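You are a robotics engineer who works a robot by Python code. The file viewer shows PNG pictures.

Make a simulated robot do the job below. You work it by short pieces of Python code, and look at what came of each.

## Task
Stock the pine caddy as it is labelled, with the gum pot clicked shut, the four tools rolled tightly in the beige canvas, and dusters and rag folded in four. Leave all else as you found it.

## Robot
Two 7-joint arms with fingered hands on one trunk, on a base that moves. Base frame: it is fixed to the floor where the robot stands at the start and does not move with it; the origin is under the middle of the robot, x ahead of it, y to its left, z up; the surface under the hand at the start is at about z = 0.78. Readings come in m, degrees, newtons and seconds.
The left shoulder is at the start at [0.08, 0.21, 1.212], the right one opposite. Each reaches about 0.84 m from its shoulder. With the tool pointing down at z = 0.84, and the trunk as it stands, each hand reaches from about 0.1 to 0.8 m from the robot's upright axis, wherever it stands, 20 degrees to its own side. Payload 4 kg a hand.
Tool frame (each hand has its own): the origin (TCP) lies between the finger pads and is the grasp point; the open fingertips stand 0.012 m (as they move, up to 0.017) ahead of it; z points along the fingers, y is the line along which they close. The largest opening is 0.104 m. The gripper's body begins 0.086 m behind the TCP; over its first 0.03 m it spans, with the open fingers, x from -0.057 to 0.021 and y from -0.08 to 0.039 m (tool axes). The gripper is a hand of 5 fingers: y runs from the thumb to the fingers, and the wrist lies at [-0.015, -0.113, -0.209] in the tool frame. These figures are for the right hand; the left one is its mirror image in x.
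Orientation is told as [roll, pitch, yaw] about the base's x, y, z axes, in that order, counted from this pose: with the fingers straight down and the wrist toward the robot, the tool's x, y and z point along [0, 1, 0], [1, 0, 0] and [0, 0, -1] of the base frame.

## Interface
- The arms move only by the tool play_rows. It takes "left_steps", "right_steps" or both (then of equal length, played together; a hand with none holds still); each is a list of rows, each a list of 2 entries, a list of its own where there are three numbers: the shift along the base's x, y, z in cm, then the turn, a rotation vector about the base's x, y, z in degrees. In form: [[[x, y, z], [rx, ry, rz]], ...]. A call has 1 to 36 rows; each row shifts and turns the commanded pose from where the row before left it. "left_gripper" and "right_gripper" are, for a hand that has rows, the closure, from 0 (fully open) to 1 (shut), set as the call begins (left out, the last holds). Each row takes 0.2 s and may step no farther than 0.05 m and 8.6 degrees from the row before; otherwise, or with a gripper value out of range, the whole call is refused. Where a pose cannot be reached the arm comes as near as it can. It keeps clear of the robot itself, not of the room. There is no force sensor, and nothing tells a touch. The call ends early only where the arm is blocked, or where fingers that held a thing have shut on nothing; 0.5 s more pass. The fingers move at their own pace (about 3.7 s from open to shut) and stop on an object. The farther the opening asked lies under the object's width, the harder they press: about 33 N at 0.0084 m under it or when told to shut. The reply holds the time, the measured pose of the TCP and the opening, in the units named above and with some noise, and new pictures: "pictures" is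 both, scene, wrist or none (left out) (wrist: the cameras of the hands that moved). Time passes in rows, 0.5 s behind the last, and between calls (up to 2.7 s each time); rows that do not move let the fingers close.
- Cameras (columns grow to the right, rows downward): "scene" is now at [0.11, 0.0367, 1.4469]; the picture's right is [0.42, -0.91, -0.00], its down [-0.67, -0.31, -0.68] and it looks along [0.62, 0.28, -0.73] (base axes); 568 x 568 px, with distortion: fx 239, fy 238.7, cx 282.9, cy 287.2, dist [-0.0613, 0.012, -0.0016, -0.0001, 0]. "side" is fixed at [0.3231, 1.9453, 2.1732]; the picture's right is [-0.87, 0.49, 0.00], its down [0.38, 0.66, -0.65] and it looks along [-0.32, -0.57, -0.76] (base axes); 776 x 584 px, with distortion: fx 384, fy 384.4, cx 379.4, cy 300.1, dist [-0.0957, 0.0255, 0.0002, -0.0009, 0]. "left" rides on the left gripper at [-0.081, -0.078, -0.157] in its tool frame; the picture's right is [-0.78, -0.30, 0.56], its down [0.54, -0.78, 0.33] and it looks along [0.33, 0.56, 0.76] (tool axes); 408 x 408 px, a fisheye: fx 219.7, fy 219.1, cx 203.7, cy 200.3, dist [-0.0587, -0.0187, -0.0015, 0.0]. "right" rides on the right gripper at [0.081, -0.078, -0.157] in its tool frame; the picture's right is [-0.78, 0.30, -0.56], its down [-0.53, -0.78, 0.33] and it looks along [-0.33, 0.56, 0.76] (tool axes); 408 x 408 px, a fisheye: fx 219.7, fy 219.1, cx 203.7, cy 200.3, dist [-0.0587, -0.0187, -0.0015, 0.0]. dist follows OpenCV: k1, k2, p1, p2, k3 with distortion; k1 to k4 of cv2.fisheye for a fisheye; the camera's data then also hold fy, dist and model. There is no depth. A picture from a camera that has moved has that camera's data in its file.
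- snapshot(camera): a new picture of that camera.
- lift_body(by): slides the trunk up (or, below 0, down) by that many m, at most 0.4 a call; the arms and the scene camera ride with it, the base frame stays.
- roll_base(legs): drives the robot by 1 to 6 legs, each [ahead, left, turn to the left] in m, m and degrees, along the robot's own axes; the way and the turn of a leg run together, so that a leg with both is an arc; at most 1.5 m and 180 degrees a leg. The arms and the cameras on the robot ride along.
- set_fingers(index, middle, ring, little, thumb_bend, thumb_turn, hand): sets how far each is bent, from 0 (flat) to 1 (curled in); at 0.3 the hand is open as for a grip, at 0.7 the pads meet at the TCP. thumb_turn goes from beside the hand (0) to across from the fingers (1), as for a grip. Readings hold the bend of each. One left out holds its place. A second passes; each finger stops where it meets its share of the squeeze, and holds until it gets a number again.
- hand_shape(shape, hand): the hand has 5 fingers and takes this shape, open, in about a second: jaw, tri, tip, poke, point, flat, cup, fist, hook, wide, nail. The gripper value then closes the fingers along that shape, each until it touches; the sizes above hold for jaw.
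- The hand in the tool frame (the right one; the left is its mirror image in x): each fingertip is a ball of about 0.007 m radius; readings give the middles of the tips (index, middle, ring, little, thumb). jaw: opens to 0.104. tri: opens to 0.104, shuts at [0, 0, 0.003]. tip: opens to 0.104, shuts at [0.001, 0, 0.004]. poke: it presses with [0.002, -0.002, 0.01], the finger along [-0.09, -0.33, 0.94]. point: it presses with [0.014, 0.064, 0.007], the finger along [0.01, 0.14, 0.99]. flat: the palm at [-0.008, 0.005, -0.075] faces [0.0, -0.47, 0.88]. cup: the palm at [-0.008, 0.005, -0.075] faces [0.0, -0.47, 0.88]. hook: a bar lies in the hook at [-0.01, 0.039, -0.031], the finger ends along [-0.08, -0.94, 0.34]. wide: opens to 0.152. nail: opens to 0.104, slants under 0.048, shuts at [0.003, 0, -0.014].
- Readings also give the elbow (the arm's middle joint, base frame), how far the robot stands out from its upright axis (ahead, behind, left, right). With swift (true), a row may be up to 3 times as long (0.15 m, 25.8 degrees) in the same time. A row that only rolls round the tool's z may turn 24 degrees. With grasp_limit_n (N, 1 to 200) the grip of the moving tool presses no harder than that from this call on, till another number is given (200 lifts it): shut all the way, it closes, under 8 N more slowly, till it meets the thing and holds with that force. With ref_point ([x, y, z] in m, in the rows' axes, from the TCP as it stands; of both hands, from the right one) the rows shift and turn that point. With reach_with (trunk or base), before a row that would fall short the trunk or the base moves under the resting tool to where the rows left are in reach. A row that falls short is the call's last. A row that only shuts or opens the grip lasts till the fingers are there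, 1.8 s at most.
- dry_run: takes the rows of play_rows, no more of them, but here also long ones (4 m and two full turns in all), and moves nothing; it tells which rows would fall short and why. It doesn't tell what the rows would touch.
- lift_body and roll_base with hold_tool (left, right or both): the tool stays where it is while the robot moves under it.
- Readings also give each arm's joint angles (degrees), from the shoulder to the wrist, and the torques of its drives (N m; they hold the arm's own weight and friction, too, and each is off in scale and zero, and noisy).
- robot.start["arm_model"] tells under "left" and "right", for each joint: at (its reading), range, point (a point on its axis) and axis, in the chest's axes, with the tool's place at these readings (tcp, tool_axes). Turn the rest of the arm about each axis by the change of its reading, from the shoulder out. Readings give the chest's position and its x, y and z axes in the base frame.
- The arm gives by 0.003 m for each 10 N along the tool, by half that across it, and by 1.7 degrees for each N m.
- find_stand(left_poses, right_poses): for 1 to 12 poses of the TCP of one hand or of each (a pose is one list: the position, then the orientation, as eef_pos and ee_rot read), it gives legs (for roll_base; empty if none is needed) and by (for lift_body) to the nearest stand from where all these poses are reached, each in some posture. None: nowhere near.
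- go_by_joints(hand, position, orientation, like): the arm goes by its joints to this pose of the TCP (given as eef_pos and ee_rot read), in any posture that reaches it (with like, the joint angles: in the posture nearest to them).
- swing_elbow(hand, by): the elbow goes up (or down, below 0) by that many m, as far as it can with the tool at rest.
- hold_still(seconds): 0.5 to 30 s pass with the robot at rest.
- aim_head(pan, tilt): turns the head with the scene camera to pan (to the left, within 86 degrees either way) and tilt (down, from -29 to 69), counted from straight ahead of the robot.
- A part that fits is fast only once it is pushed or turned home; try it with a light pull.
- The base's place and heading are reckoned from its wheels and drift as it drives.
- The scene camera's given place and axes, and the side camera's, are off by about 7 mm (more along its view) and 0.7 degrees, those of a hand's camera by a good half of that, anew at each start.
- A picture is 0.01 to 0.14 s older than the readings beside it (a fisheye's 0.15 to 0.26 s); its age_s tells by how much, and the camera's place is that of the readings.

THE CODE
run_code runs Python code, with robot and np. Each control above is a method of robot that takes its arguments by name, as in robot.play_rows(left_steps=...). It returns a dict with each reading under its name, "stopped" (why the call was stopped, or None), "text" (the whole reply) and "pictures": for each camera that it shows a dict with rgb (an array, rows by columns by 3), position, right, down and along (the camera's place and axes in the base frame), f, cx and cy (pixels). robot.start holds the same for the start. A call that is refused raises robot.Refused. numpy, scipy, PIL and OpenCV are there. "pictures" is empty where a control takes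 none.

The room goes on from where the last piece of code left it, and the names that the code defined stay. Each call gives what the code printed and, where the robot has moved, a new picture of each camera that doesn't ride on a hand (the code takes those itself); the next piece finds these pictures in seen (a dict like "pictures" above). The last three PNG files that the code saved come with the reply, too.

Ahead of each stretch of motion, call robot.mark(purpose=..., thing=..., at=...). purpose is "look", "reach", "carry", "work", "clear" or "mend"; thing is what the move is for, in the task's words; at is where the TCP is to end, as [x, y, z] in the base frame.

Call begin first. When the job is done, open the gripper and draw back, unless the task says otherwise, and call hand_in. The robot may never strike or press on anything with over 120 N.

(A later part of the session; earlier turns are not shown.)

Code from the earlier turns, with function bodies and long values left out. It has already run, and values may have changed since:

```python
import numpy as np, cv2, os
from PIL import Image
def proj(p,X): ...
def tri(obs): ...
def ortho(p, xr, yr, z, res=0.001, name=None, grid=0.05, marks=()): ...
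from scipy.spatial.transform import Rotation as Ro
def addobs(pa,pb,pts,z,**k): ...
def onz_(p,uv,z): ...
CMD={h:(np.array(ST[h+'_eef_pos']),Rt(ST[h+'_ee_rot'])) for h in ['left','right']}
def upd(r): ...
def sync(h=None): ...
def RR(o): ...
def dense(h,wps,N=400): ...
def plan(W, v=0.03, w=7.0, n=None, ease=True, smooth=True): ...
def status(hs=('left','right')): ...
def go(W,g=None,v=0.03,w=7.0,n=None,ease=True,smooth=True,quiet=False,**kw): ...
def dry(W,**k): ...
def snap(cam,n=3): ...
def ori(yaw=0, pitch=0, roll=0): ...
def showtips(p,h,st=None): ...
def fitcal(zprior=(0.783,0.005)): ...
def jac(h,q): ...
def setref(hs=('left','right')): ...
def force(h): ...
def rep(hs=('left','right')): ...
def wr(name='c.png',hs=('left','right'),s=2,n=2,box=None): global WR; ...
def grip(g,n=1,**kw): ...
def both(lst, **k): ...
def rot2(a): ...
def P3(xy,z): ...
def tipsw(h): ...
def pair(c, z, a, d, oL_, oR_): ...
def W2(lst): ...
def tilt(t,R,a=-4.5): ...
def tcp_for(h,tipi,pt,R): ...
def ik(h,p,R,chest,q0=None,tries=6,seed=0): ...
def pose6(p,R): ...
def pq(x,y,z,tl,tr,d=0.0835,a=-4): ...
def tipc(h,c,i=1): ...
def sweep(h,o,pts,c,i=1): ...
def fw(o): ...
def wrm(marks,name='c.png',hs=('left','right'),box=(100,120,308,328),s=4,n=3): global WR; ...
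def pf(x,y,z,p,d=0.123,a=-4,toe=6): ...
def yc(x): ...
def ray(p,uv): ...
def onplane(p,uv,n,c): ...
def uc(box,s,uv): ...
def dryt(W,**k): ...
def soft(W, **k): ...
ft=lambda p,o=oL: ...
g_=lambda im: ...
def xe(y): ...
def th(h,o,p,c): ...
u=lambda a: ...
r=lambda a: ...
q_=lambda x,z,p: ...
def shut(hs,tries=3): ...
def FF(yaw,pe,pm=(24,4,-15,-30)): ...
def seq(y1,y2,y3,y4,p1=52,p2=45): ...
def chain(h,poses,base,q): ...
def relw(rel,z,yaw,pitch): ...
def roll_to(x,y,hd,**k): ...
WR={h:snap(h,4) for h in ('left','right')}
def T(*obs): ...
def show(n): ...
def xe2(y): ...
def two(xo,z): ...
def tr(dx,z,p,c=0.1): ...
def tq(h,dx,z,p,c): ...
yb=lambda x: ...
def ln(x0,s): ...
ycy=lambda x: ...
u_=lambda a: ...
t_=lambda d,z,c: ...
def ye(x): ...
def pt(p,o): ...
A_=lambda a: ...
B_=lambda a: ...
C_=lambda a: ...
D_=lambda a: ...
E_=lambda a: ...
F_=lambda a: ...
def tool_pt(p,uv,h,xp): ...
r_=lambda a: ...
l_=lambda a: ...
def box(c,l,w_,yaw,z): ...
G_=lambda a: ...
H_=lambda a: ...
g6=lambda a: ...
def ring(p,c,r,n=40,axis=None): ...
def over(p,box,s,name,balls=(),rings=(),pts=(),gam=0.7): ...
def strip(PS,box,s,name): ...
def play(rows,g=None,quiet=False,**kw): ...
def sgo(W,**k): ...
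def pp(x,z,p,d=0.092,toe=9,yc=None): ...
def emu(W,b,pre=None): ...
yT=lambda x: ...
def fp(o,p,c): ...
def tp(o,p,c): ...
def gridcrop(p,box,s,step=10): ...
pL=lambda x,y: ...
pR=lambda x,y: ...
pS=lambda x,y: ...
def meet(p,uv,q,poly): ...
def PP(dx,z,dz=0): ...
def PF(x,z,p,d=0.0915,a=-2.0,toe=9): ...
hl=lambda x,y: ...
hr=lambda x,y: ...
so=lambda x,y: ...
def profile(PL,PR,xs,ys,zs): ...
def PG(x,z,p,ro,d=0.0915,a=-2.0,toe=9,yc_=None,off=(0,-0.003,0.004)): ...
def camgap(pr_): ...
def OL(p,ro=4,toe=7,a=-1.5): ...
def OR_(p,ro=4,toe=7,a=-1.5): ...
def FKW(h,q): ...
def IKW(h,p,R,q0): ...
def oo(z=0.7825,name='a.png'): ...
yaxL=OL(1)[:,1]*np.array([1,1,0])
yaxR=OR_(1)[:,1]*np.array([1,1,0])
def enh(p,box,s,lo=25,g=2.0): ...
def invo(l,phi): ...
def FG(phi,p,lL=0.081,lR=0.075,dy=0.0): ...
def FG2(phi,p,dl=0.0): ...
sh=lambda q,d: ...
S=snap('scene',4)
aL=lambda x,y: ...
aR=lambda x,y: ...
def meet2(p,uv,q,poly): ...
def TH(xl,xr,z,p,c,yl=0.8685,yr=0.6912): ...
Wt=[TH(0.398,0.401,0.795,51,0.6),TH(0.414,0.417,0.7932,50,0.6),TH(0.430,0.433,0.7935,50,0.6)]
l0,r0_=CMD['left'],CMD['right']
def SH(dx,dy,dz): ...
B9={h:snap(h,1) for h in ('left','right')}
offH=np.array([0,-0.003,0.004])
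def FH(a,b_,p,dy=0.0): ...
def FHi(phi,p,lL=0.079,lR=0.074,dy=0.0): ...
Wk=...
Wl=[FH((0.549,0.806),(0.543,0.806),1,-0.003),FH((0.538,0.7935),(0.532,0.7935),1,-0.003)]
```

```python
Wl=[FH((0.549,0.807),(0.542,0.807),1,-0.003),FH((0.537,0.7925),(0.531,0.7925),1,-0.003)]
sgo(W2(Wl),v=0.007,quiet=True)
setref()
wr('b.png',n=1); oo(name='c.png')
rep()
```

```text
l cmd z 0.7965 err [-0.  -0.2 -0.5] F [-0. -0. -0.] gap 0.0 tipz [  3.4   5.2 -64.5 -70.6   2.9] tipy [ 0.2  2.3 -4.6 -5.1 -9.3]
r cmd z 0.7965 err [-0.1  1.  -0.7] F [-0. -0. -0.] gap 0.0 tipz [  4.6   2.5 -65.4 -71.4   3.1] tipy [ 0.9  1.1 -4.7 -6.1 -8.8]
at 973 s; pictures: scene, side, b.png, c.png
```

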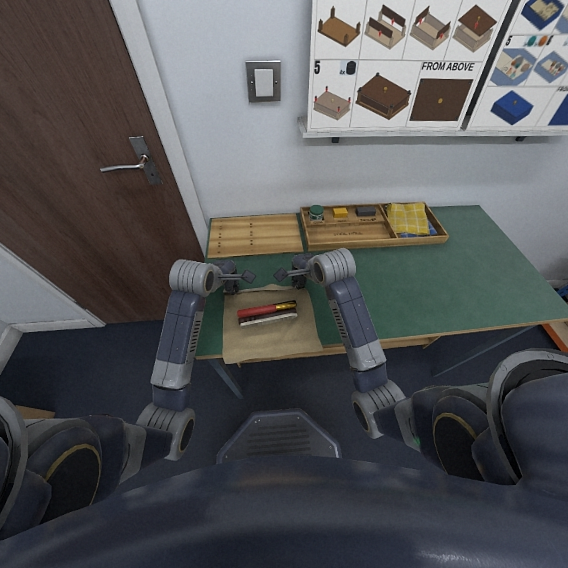

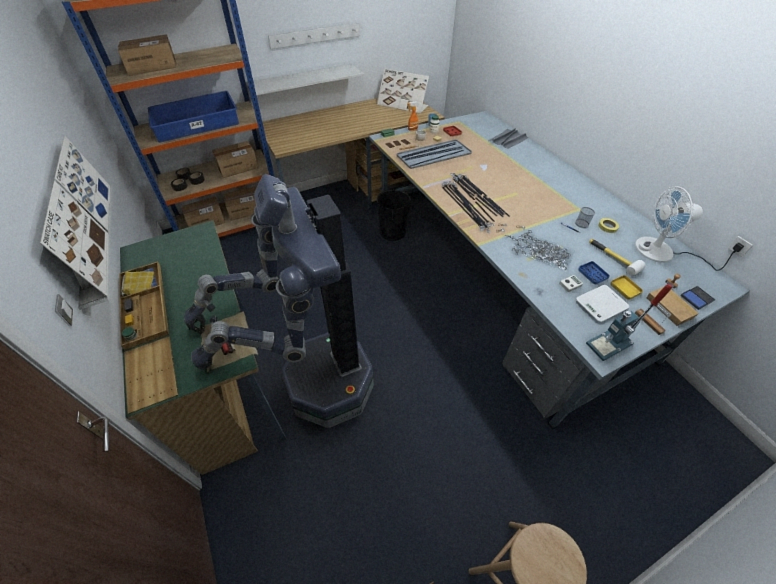

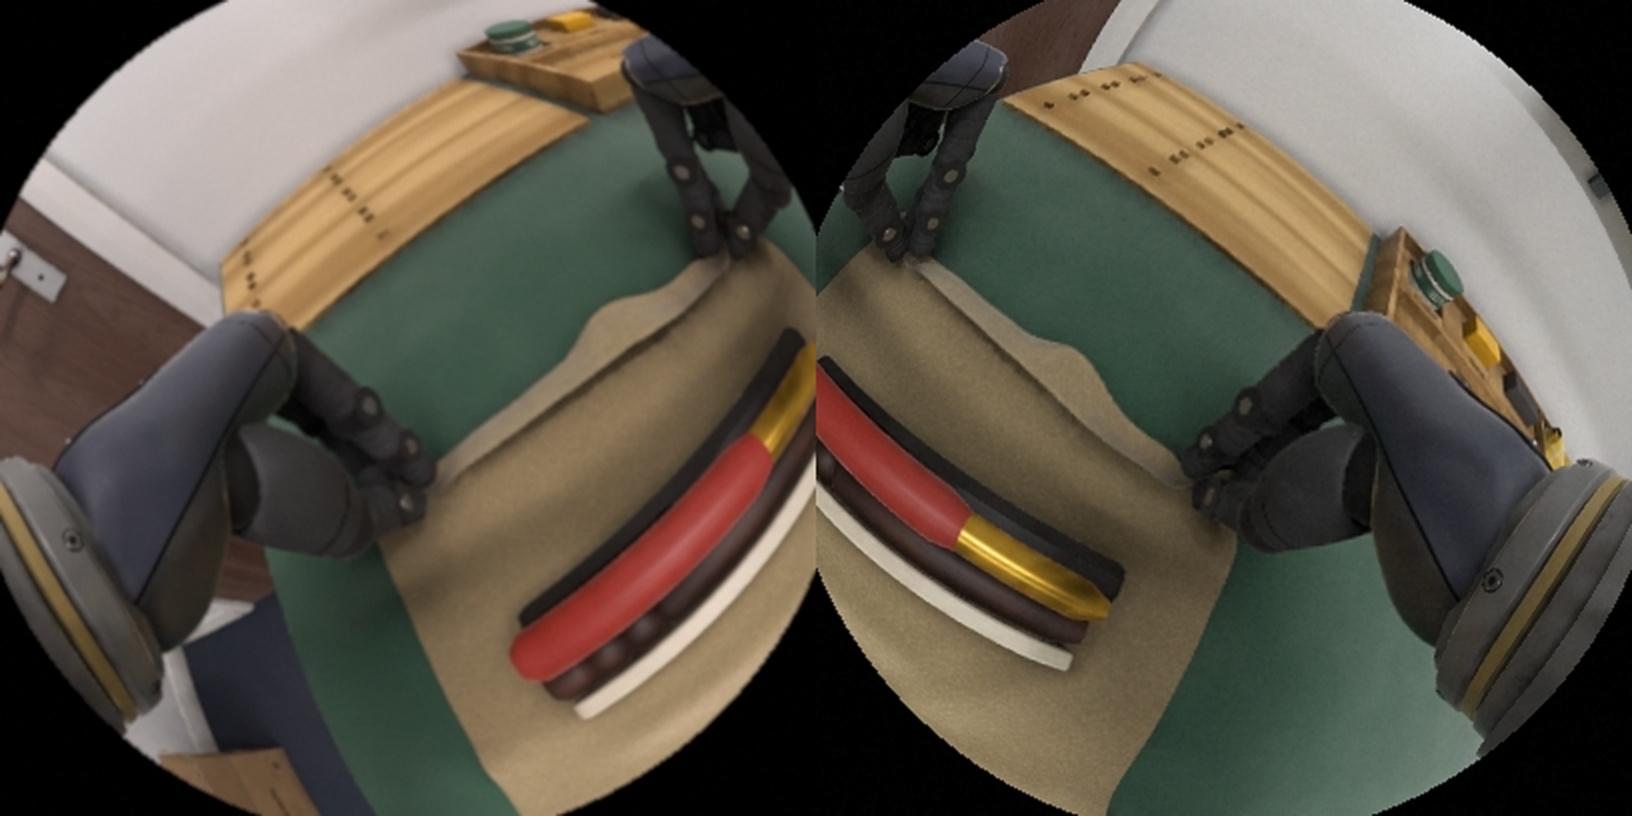

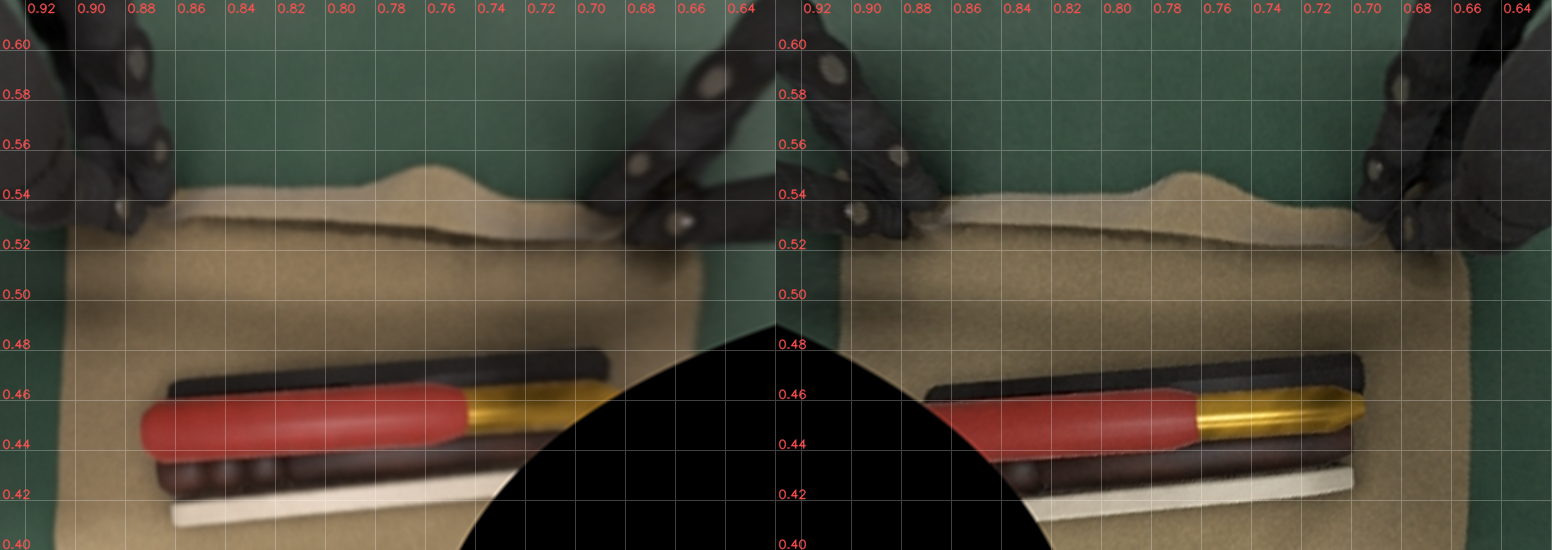

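```python
l0,r0_=CMD['left'],CMD['right']
def SO(s,z): return ((P3(l0[0][:2]+s*yaxL[:2],z),l0[1]),(P3(r0_[0][:2]+s*yaxR[:2],z-0.0003),r0_[1]))
soft(W2([SO(0.003,0.7905),SO(0.0215,0.7903)]),g={'left':0.64,'right':0.64},n=7,ease=False,smooth=False,quiet=True)
rep()
for h in ('left','right'): print(np.round(tipsw(h)[[0,1,4]],4))
wr('b.png',n=1); oo(name='c.png')
```

```text
l cmd z 0.7903 err [-1.1  0.5  2.4] F [-3.2  0.4  3.8] gap 0.0389 tipz [  4.    3.9 -55.2 -61.3   3.9] tipy [ 26.1  24.2  -6.5  -8.5 -30.8]
r cmd z 0.7900 err [-1.4  0.7  2.6] F [-3.7 -0.4  4.5] gap 0.045 tipz [  5.1   2.9 -56.1 -62.5   3.1] tipy [ 25.7  25.9  -6.6  -9.2 -34.2]
[[0.5845 0.8563 0.7897]
 [0.5853 0.8746 0.7884]
 [0.5297 0.8744 0.7885]]
[[0.5787 0.6946 0.7884]
 [0.5806 0.677  0.7894]
 [0.5199 0.6799 0.7891]]
at 976 s; pictures: scene, side, b.png, c.png
```

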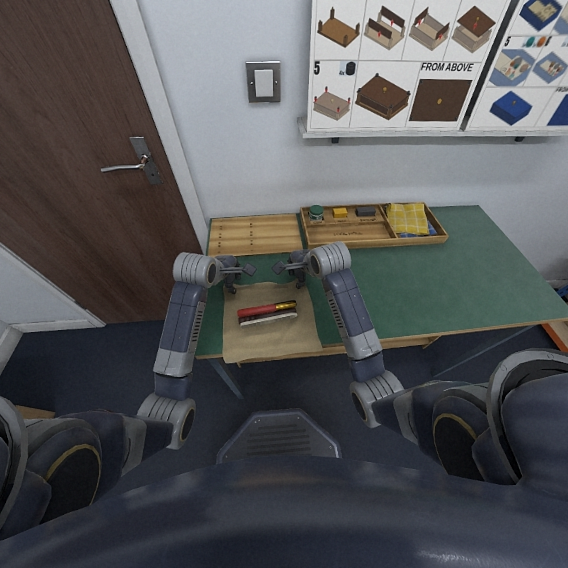

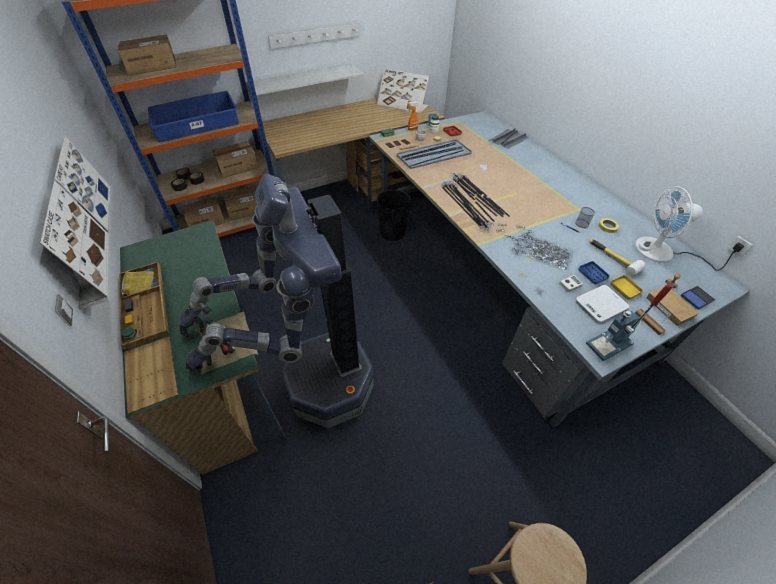

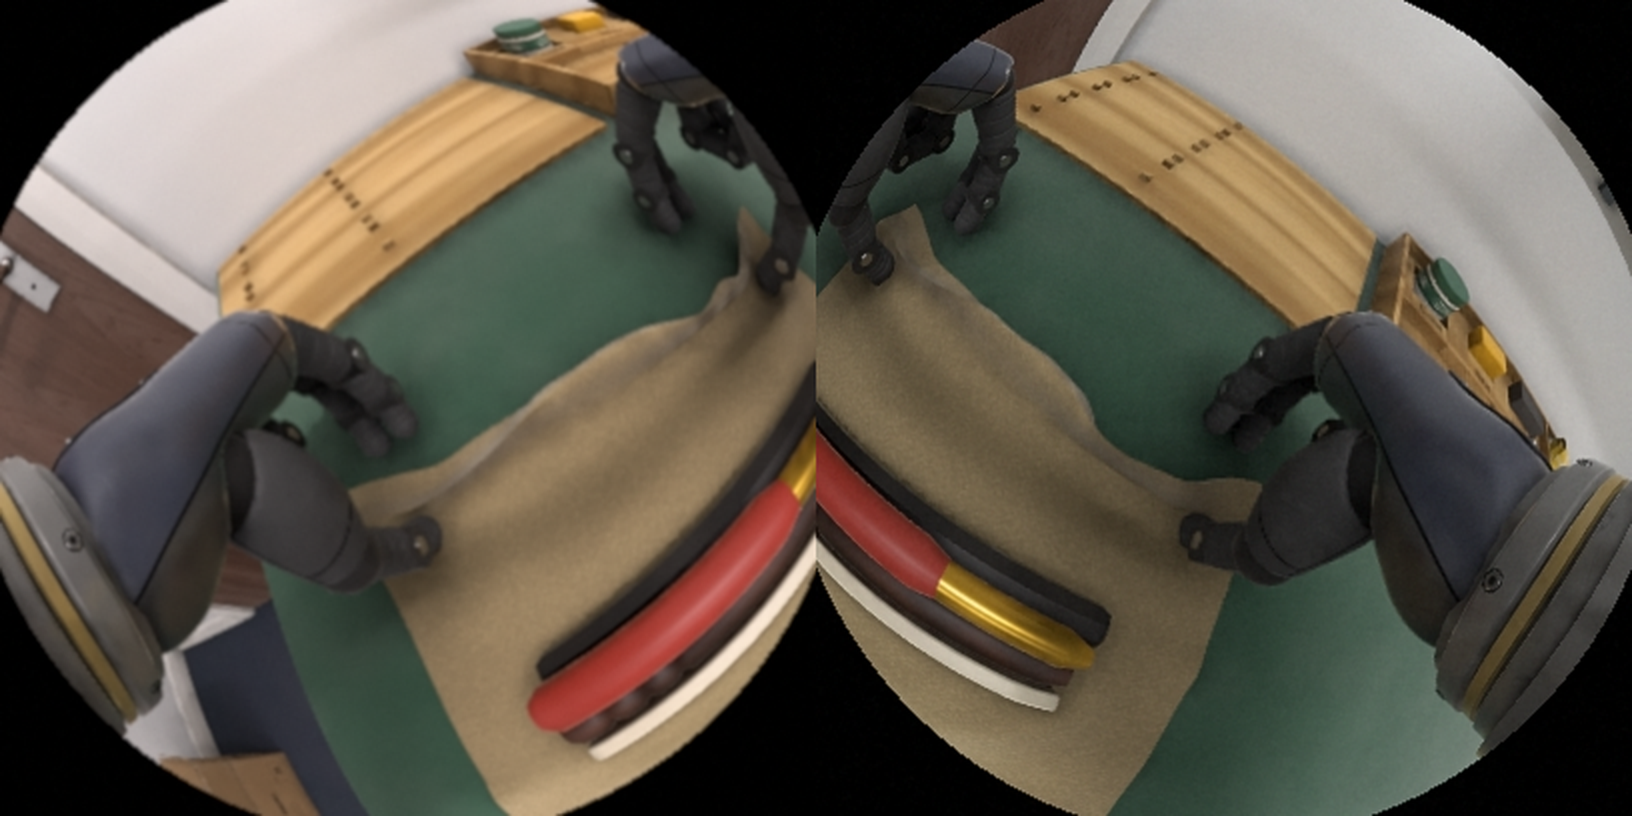

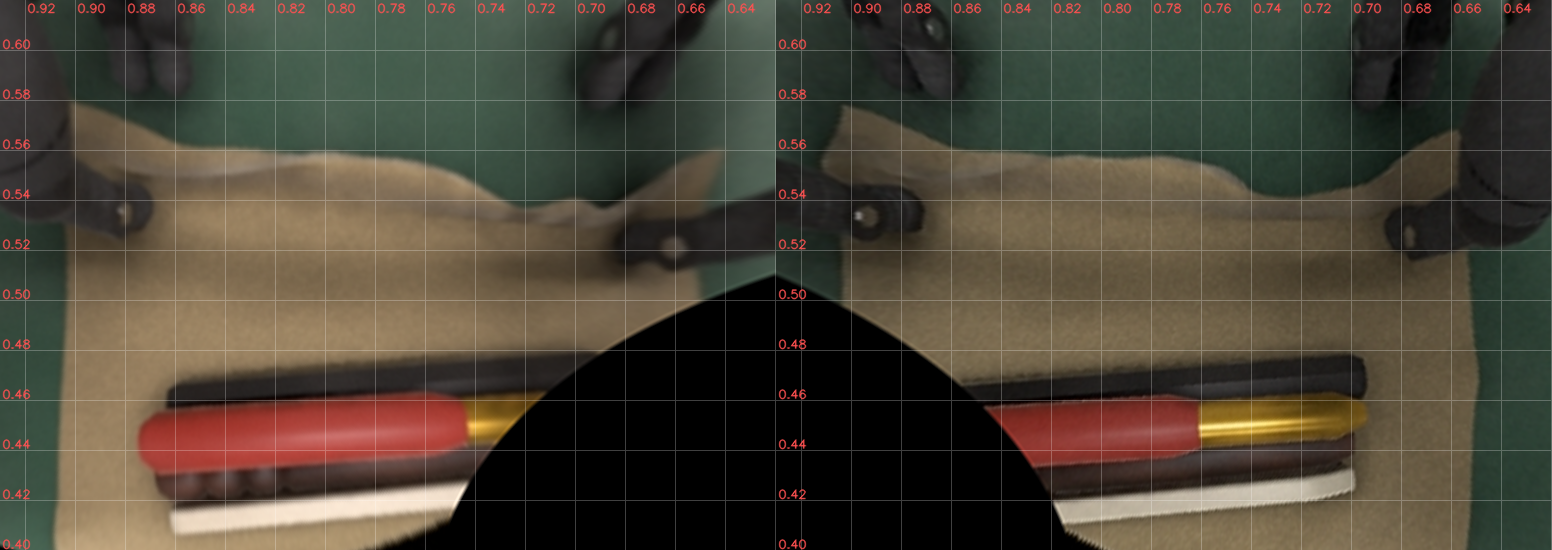

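```python
oYL=ori(-88,1); oYR=ori(88,1)
l0,r0_=CMD['left'],CMD['right']
W={'left':[(l0[0]+np.array([0,0,0.018]),l0[1]),((0.566,0.877,0.828),ori(-48,1,-2)),((0.572,0.881,0.815),oYL)],
   'right':[(r0_[0]+np.array([0,0,0.018]),r0_[1]),((0.558,0.674,0.828),ori(48,1,2)),((0.564,0.670,0.815),oYR)]}
print(dryt(W))
W_={h:list(W[h]) for h in W}
for x_,z_,ro in [(0.572,0.79,0),(0.54,0.84,10),(0.48,0.885,20),(0.43,0.865,30),(0.405,0.81,35)]:
    Ry=Ro.from_euler('y',-ro,degrees=True).as_matrix()
    W_['left'].append(((x_,0.878,z_),Ry@oYL)); W_['right'].append(((x_,0.676,z_),Ry@oYR))
print(dryt(W_))
W_={h:list(W[h]) for h in W}
for x_,z_,ro in [(0.572,0.79,0),(0.54,0.84,0),(0.48,0.885,0),(0.43,0.865,0),(0.405,0.81,0)]:
    W_['left'].append(((x_,0.878,z_),oYL)); W_['right'].append(((x_,0.676,z_),oYR))
print(dryt(W_))
```

```text
every row is in reach
every row is in reach
every row is in reach
at 976 s; pictures: scene, side
```

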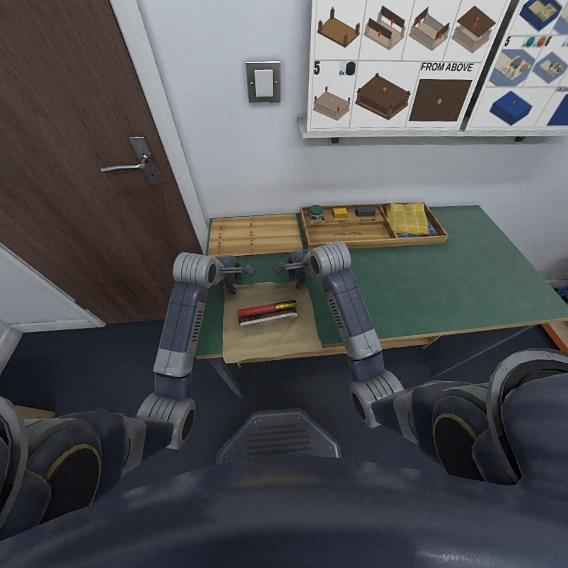

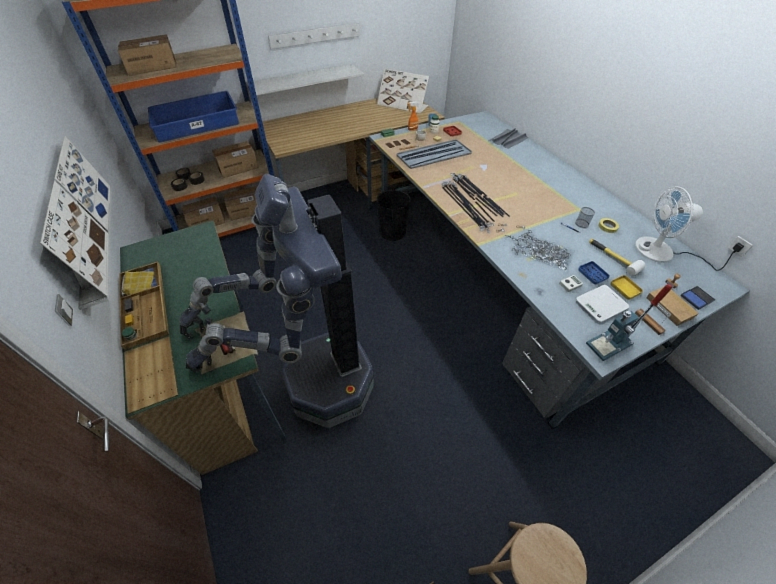

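```python
robot.mark(purpose='mend',thing='beige canvas',at=[0.572,0.881,0.815])
sgo(W,g={'left':0.78,'right':0.78},v=0.02,w=8,quiet=True)
rep()
for h in ('left','right'): print(np.round(tipsw(h)[[0,1,4]],4))
wr('b.png',n=2)
def oo2(z=0.7825,name='a.png',xr=(0.44,0.62),yr=(0.62,0.93)):
    A=ortho(WR['left'],xr,yr,z,0.0004,grid=0.02); B=ortho(WR['right'],xr,yr,z,0.0004,grid=0.02); C=ortho(S,xr,yr,z,0.0004,grid=0.02); D_=ortho(Dn,xr,yr,z,0.0004,grid=0.02)
    Image.fromarray(g_(np.vstack([np.hstack([A,B]),np.hstack([C,D_])]))).save(name)
S=snap('scene',3); Dn=snap('side',3); oo2()
```

```text
l cmd z 0.8150 err [ 0.1 -0.2 -0.2] F [ 1.7 -1.6 -8.2] gap 0.0223 tipz [  4.2   3.9 -55.2 -62.    3.2] tipy [ 18.2  19.4  -6.5  -8.  -18.8]
r cmd z 0.8150 err [ 0.1  0.4 -1.3] F [  0.9   1.4 -10.4] gap 0.0212 tipz [  4.3   3.  -55.2 -61.5   3.3] tipy [ 18.2  17.9  -7.2  -9.2 -19.4]
[[0.5641 0.8622 0.811 ]
 [0.5819 0.8617 0.8112]
 [0.5717 0.8995 0.8112]]
[[0.5562 0.689  0.8098]
 [0.5744 0.688  0.8111]
 [0.5631 0.6511 0.81  ]]
at 979 s; pictures: scene, side, b.png, a.png
```

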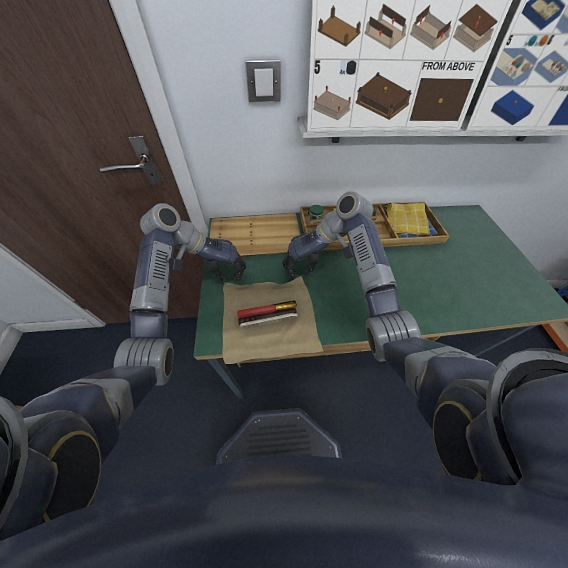

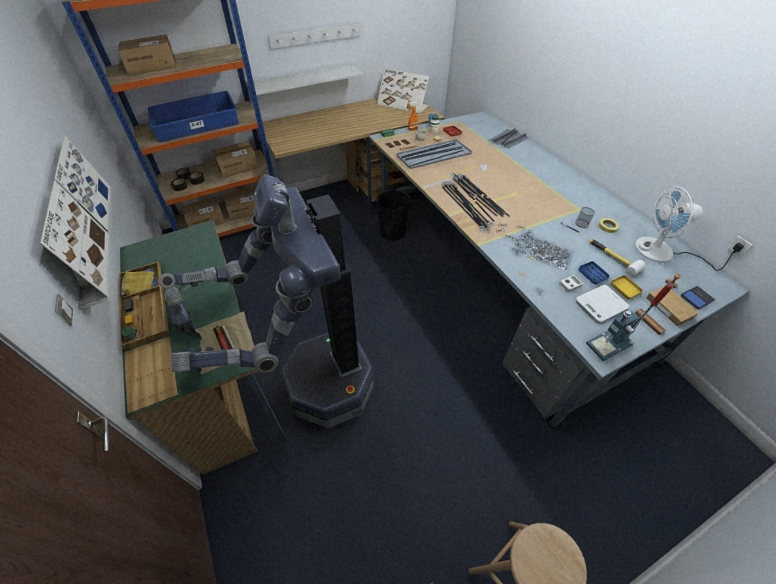

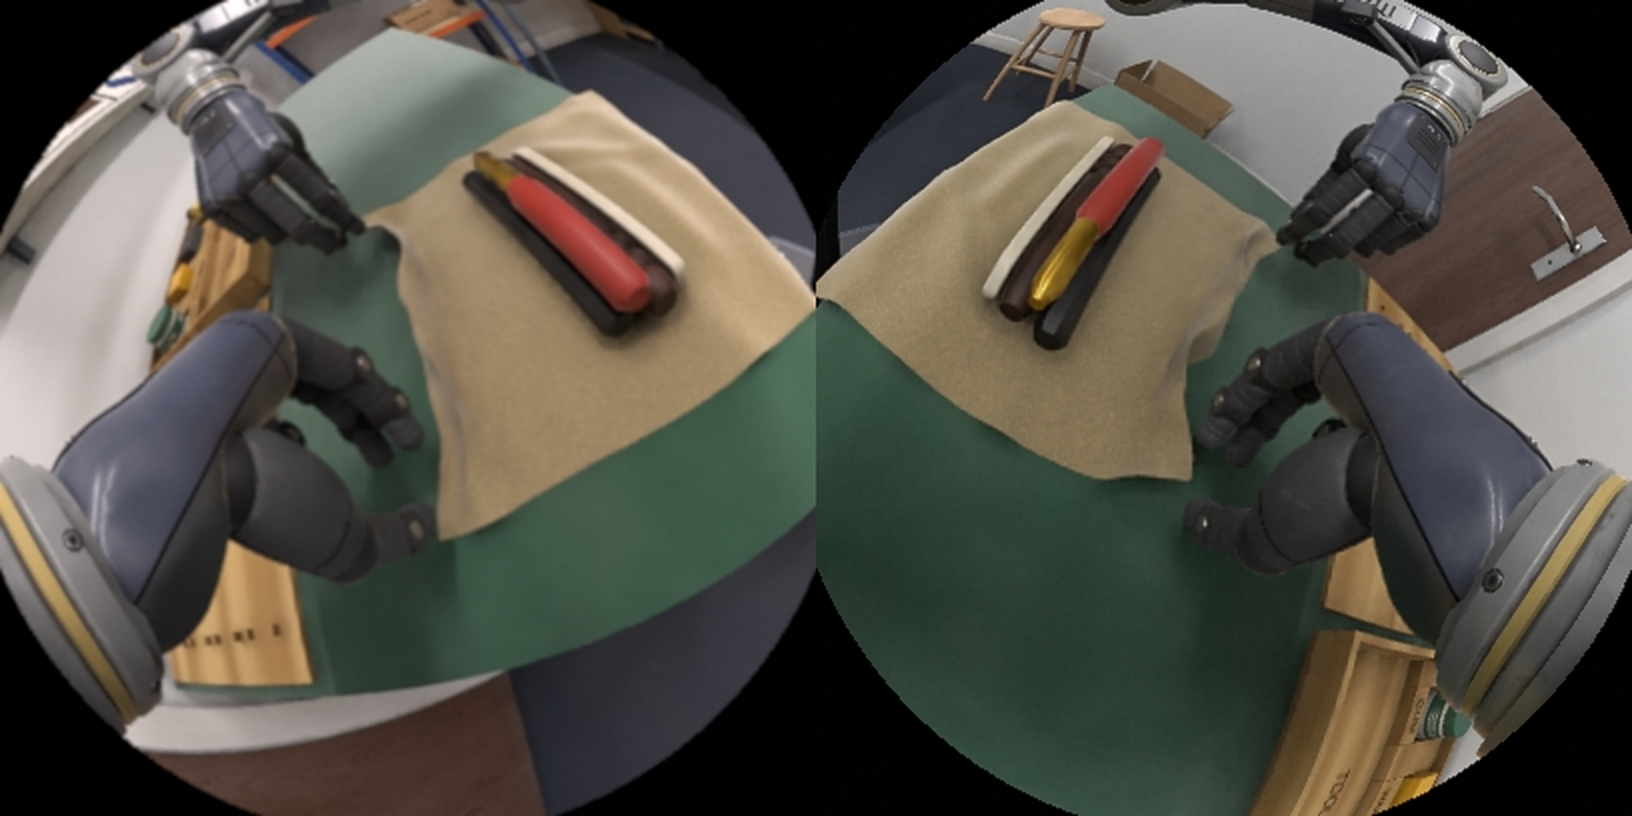

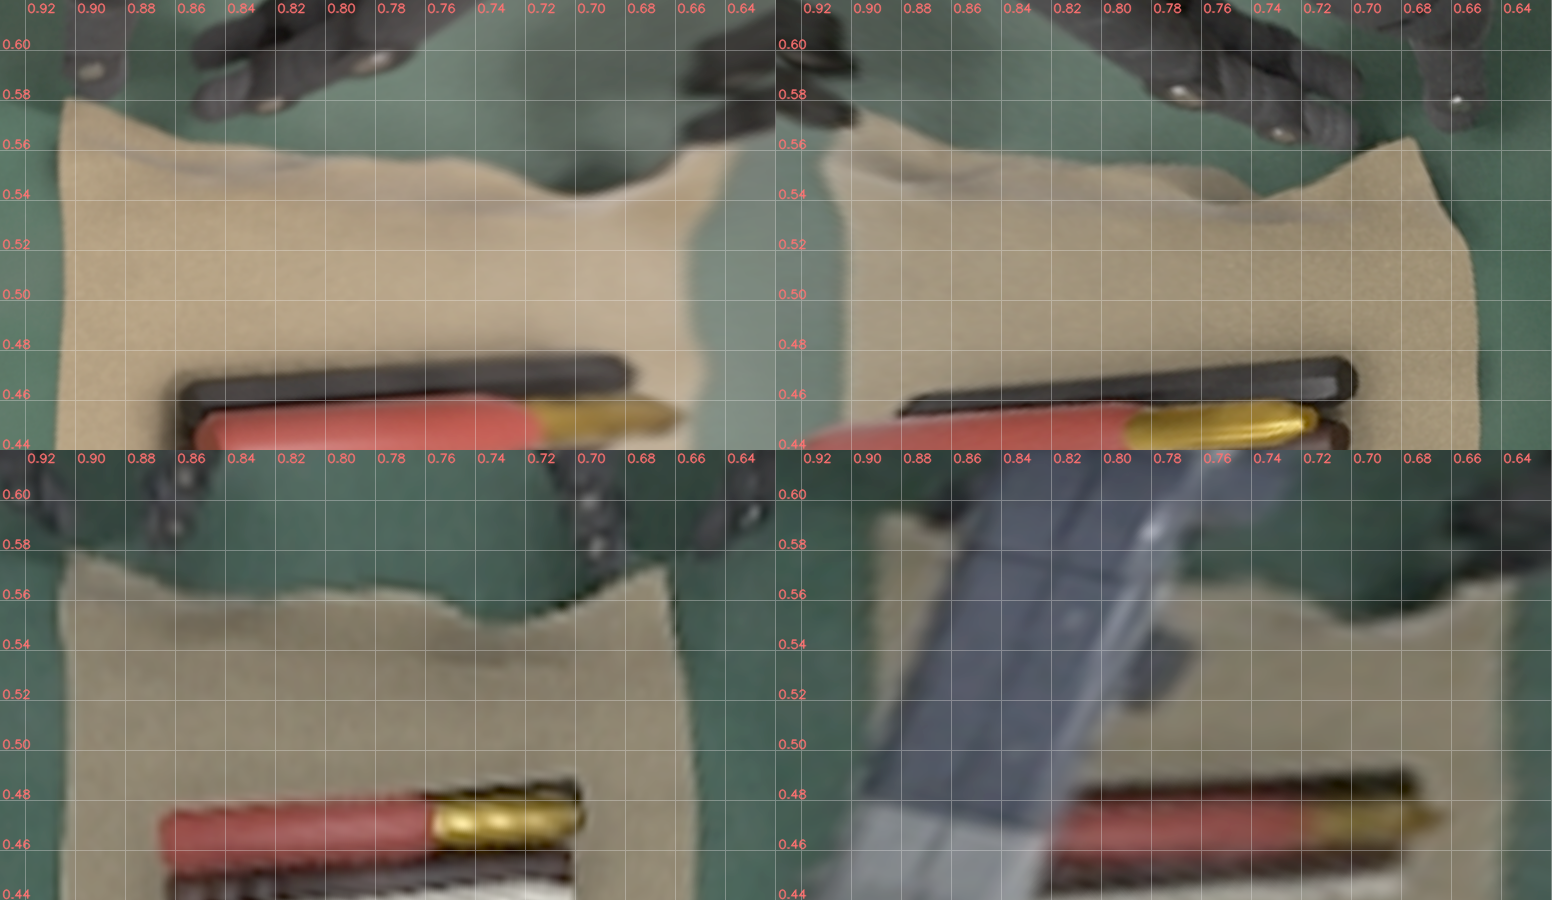

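```python
BL=snap('left',4); BR=snap('right',4)
a=gridcrop(BL,(170,90,260,280),5); b_=gridcrop(BR,(130,95,245,250),6)
def cst(im,lo=70,g=1.9): return np.clip((im.astype(float)-lo)*g,0,255).astype(np.uint8)
H=max(a.shape[0],b_.shape[0]); pad=lambda im:np.vstack([im,np.zeros((H-im.shape[0],im.shape[1],3),np.uint8)])
Image.fromarray(np.hstack([pad(cst(a,90,1.9)),pad(cst(b_,70,2.2))])).save('a.png')
Image.fromarray(cst(gridcrop(S,(215,262,320,312),14),70,2.2)).save('b.png')
```

```text
at 979 s; pictures: a.png, b.png
```

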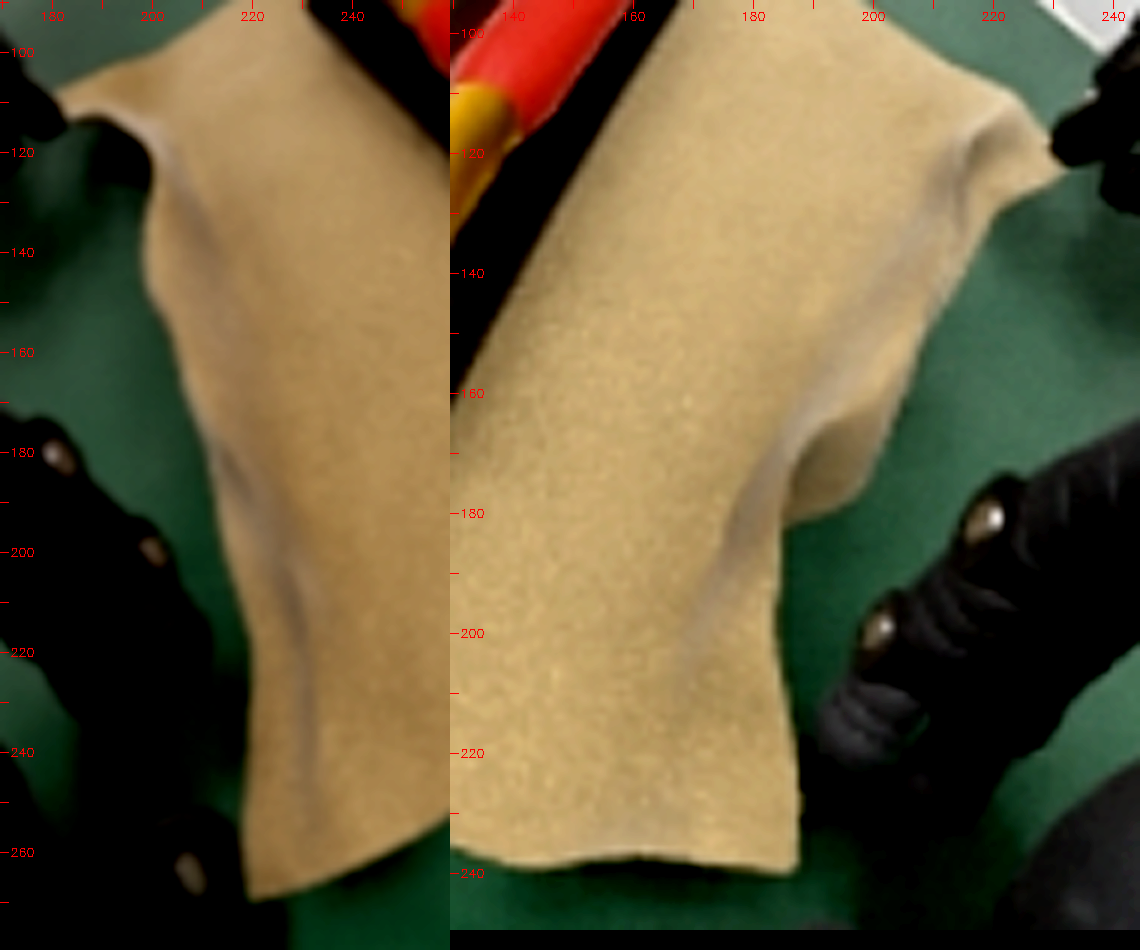

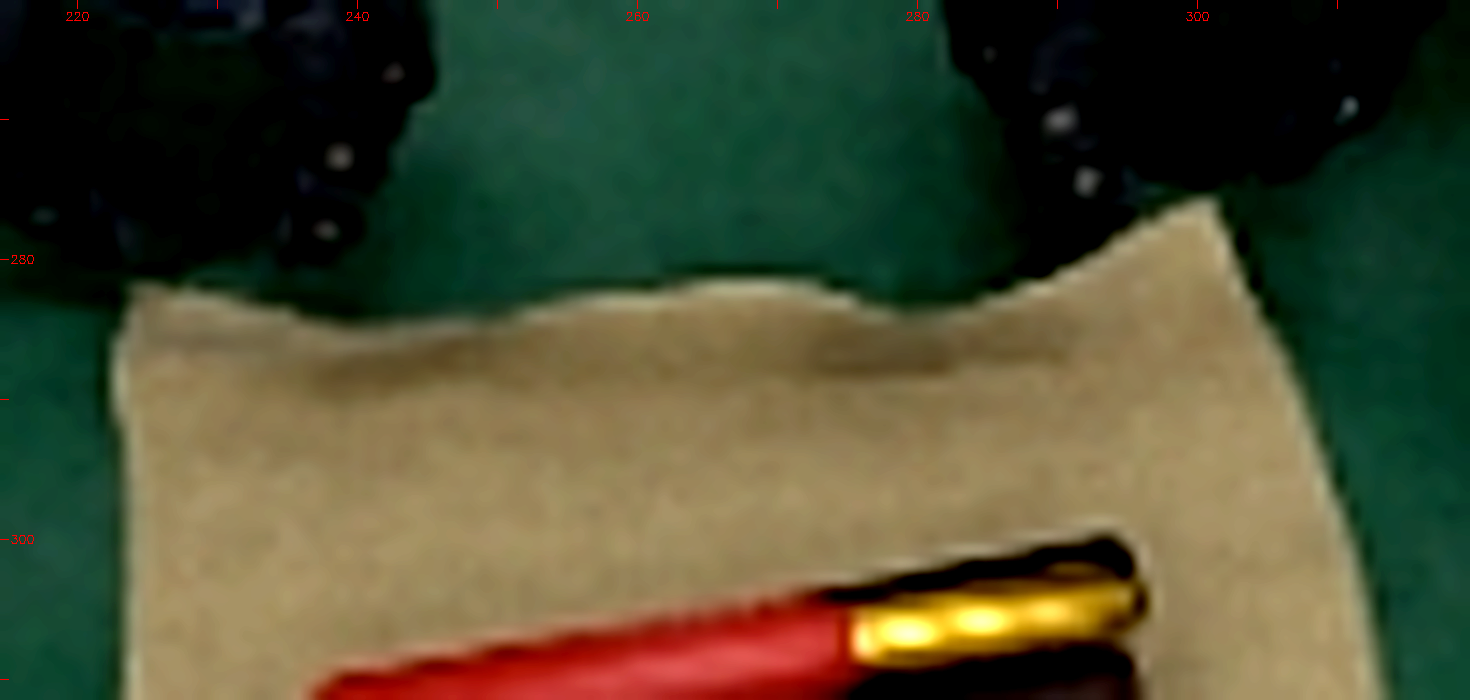

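```python
gL=lambda x,y:(170+x/5-0.5,90+y/5-0.5); gR=lambda x,y:(130+(x-450)/6-0.5,95+y/6-0.5); gS=lambda x,y:(215+x/14-0.5,262+y/14-0.5)
print('R corner',tri([(BR,gR(797,873)),(S,gS(1215,198))]))
print('L corner',tri([(BL,gL(250,900)),(S,gS(135,285))]))
eS=np.array([gS(*q) for q in [(135,285),(220,297),(320,320),(400,322),(500,316),(600,294),(720,280),(810,285),(880,312),(940,312),(1020,290),(1120,240),(1215,198)]])
def meet(p,uv,q,poly):
    d=ray(p,uv)[0]; t=np.linspace(0.1,0.45,2500); X=np.array(p['position'])+np.outer(t,d); X=X[(X[:,2]>0.778)&(X[:,2]<0.82)]; w=proj(q,X)
    e=w[:,1]-np.interp(w[:,0],poly[:,0],poly[:,1]); return np.round(X[np.argmin(abs(e))],4),round(float(abs(e).min()),2)
for q in [(800,800),(790,730),(778,650),(778,580),(784,528),(830,512),(865,480),(900,400),(930,320),(970,255),(1000,210)]: print('R',meet(BR,gR(*q),S,eS))
for q in [(243,800),(250,700),(248,630),(225,550),(208,450),(180,370),(148,280),(150,200),(150,150),(110,117)]: print('L',meet(BL,gL(*q),S,eS))
```

```text
R corner (array([0.558 , 0.6675, 0.8011]), [array([ 0.9, -0.1]), array([0.1, 0.2])])
L corner (array([0.5825, 0.9025, 0.7789]), [array([0.2, 0. ]), array([ 0. , -0.1])])
R (array([0.5466, 0.6698, 0.8174]), 0.0)
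R (array([0.5407, 0.6774, 0.8199]), 0.6)
R (array([0.5348, 0.6877, 0.82  ]), 1.16)
R (array([0.5381, 0.7131, 0.799 ]), 0.98)
R (array([0.532 , 0.7143, 0.8102]), 0.46)
R (array([0.5457, 0.7389, 0.7901]), 0.0)
R (array([0.5494, 0.749 , 0.7915]), 0.01)
R (array([0.5455, 0.7593, 0.804 ]), 0.0)
R (array([0.5422, 0.7734, 0.8123]), 0.0)
R (array([0.5534, 0.8229, 0.7929]), 0.0)
R (array([0.5584, 0.8504, 0.789 ]), 0.0)
L (array([0.578 , 0.8824, 0.7781]), 0.38)
L (array([0.5696, 0.8634, 0.7781]), 0.27)
L (array([0.5629, 0.8518, 0.7831]), 0.0)
L (array([0.5625, 0.8305, 0.7809]), 0.0)
L (array([0.5531, 0.8161, 0.7946]), 0.0)
L (array([0.5498, 0.7994, 0.802 ]), 0.0)
L (array([0.5495, 0.7677, 0.8008]), 0.0)
L (array([0.539 , 0.7522, 0.808 ]), 0.0)
L (array([0.5348, 0.7294, 0.804 ]), 0.01)
L (array([0.5407, 0.706 , 0.8049]), 0.01)
at 979 s; pictures: none, as the robot has not moved
```

```python
oYL=ori(-98,1); oYR=ori(96,1)
setref()
cLp=np.array([0.5705,0.881]); cRp=np.array([0.555,0.678])
W={'left':[(P3(cLp,0.803),oYL),(P3(cLp,0.7905),oYL)],'right':[(P3(cRp+[-0.003,0],0.806),oYR),(P3(cRp,0.7910),oYR)]}
sgo(W,v=0.006,quiet=True)
rep()
for h in ('left','right'): print(np.round(tipsw(h)[[0,1,4]],4))
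wr('b.png',n=2); S=snap('scene',2); oo2()
```

```text
l cmd z 0.7905 err [-0.3  0.2  1.4] F [ 1.1 -0.3  1. ] gap 0.0223 tipz [  4.2   3.9 -55.2 -62.    3.2] tipy [ 18.2  19.4  -6.5  -8.  -18.8]
r cmd z 0.7910 err [-0.6 -0.2  1.6] F [-0.1 -0.5  4.6] gap 0.0216 tipz [  4.3   3.  -55.2 -61.5   3.3] tipy [ 18.2  17.9  -7.2  -9.2 -19.4]
[[0.559  0.8643 0.7881]
 [0.5765 0.8606 0.7884]
 [0.5731 0.8997 0.7883]]
[[0.5439 0.6951 0.7887]
 [0.562  0.6967 0.79  ]
 [0.5562 0.6586 0.7889]]
at 981 s; pictures: scene, side, b.png, a.png
```

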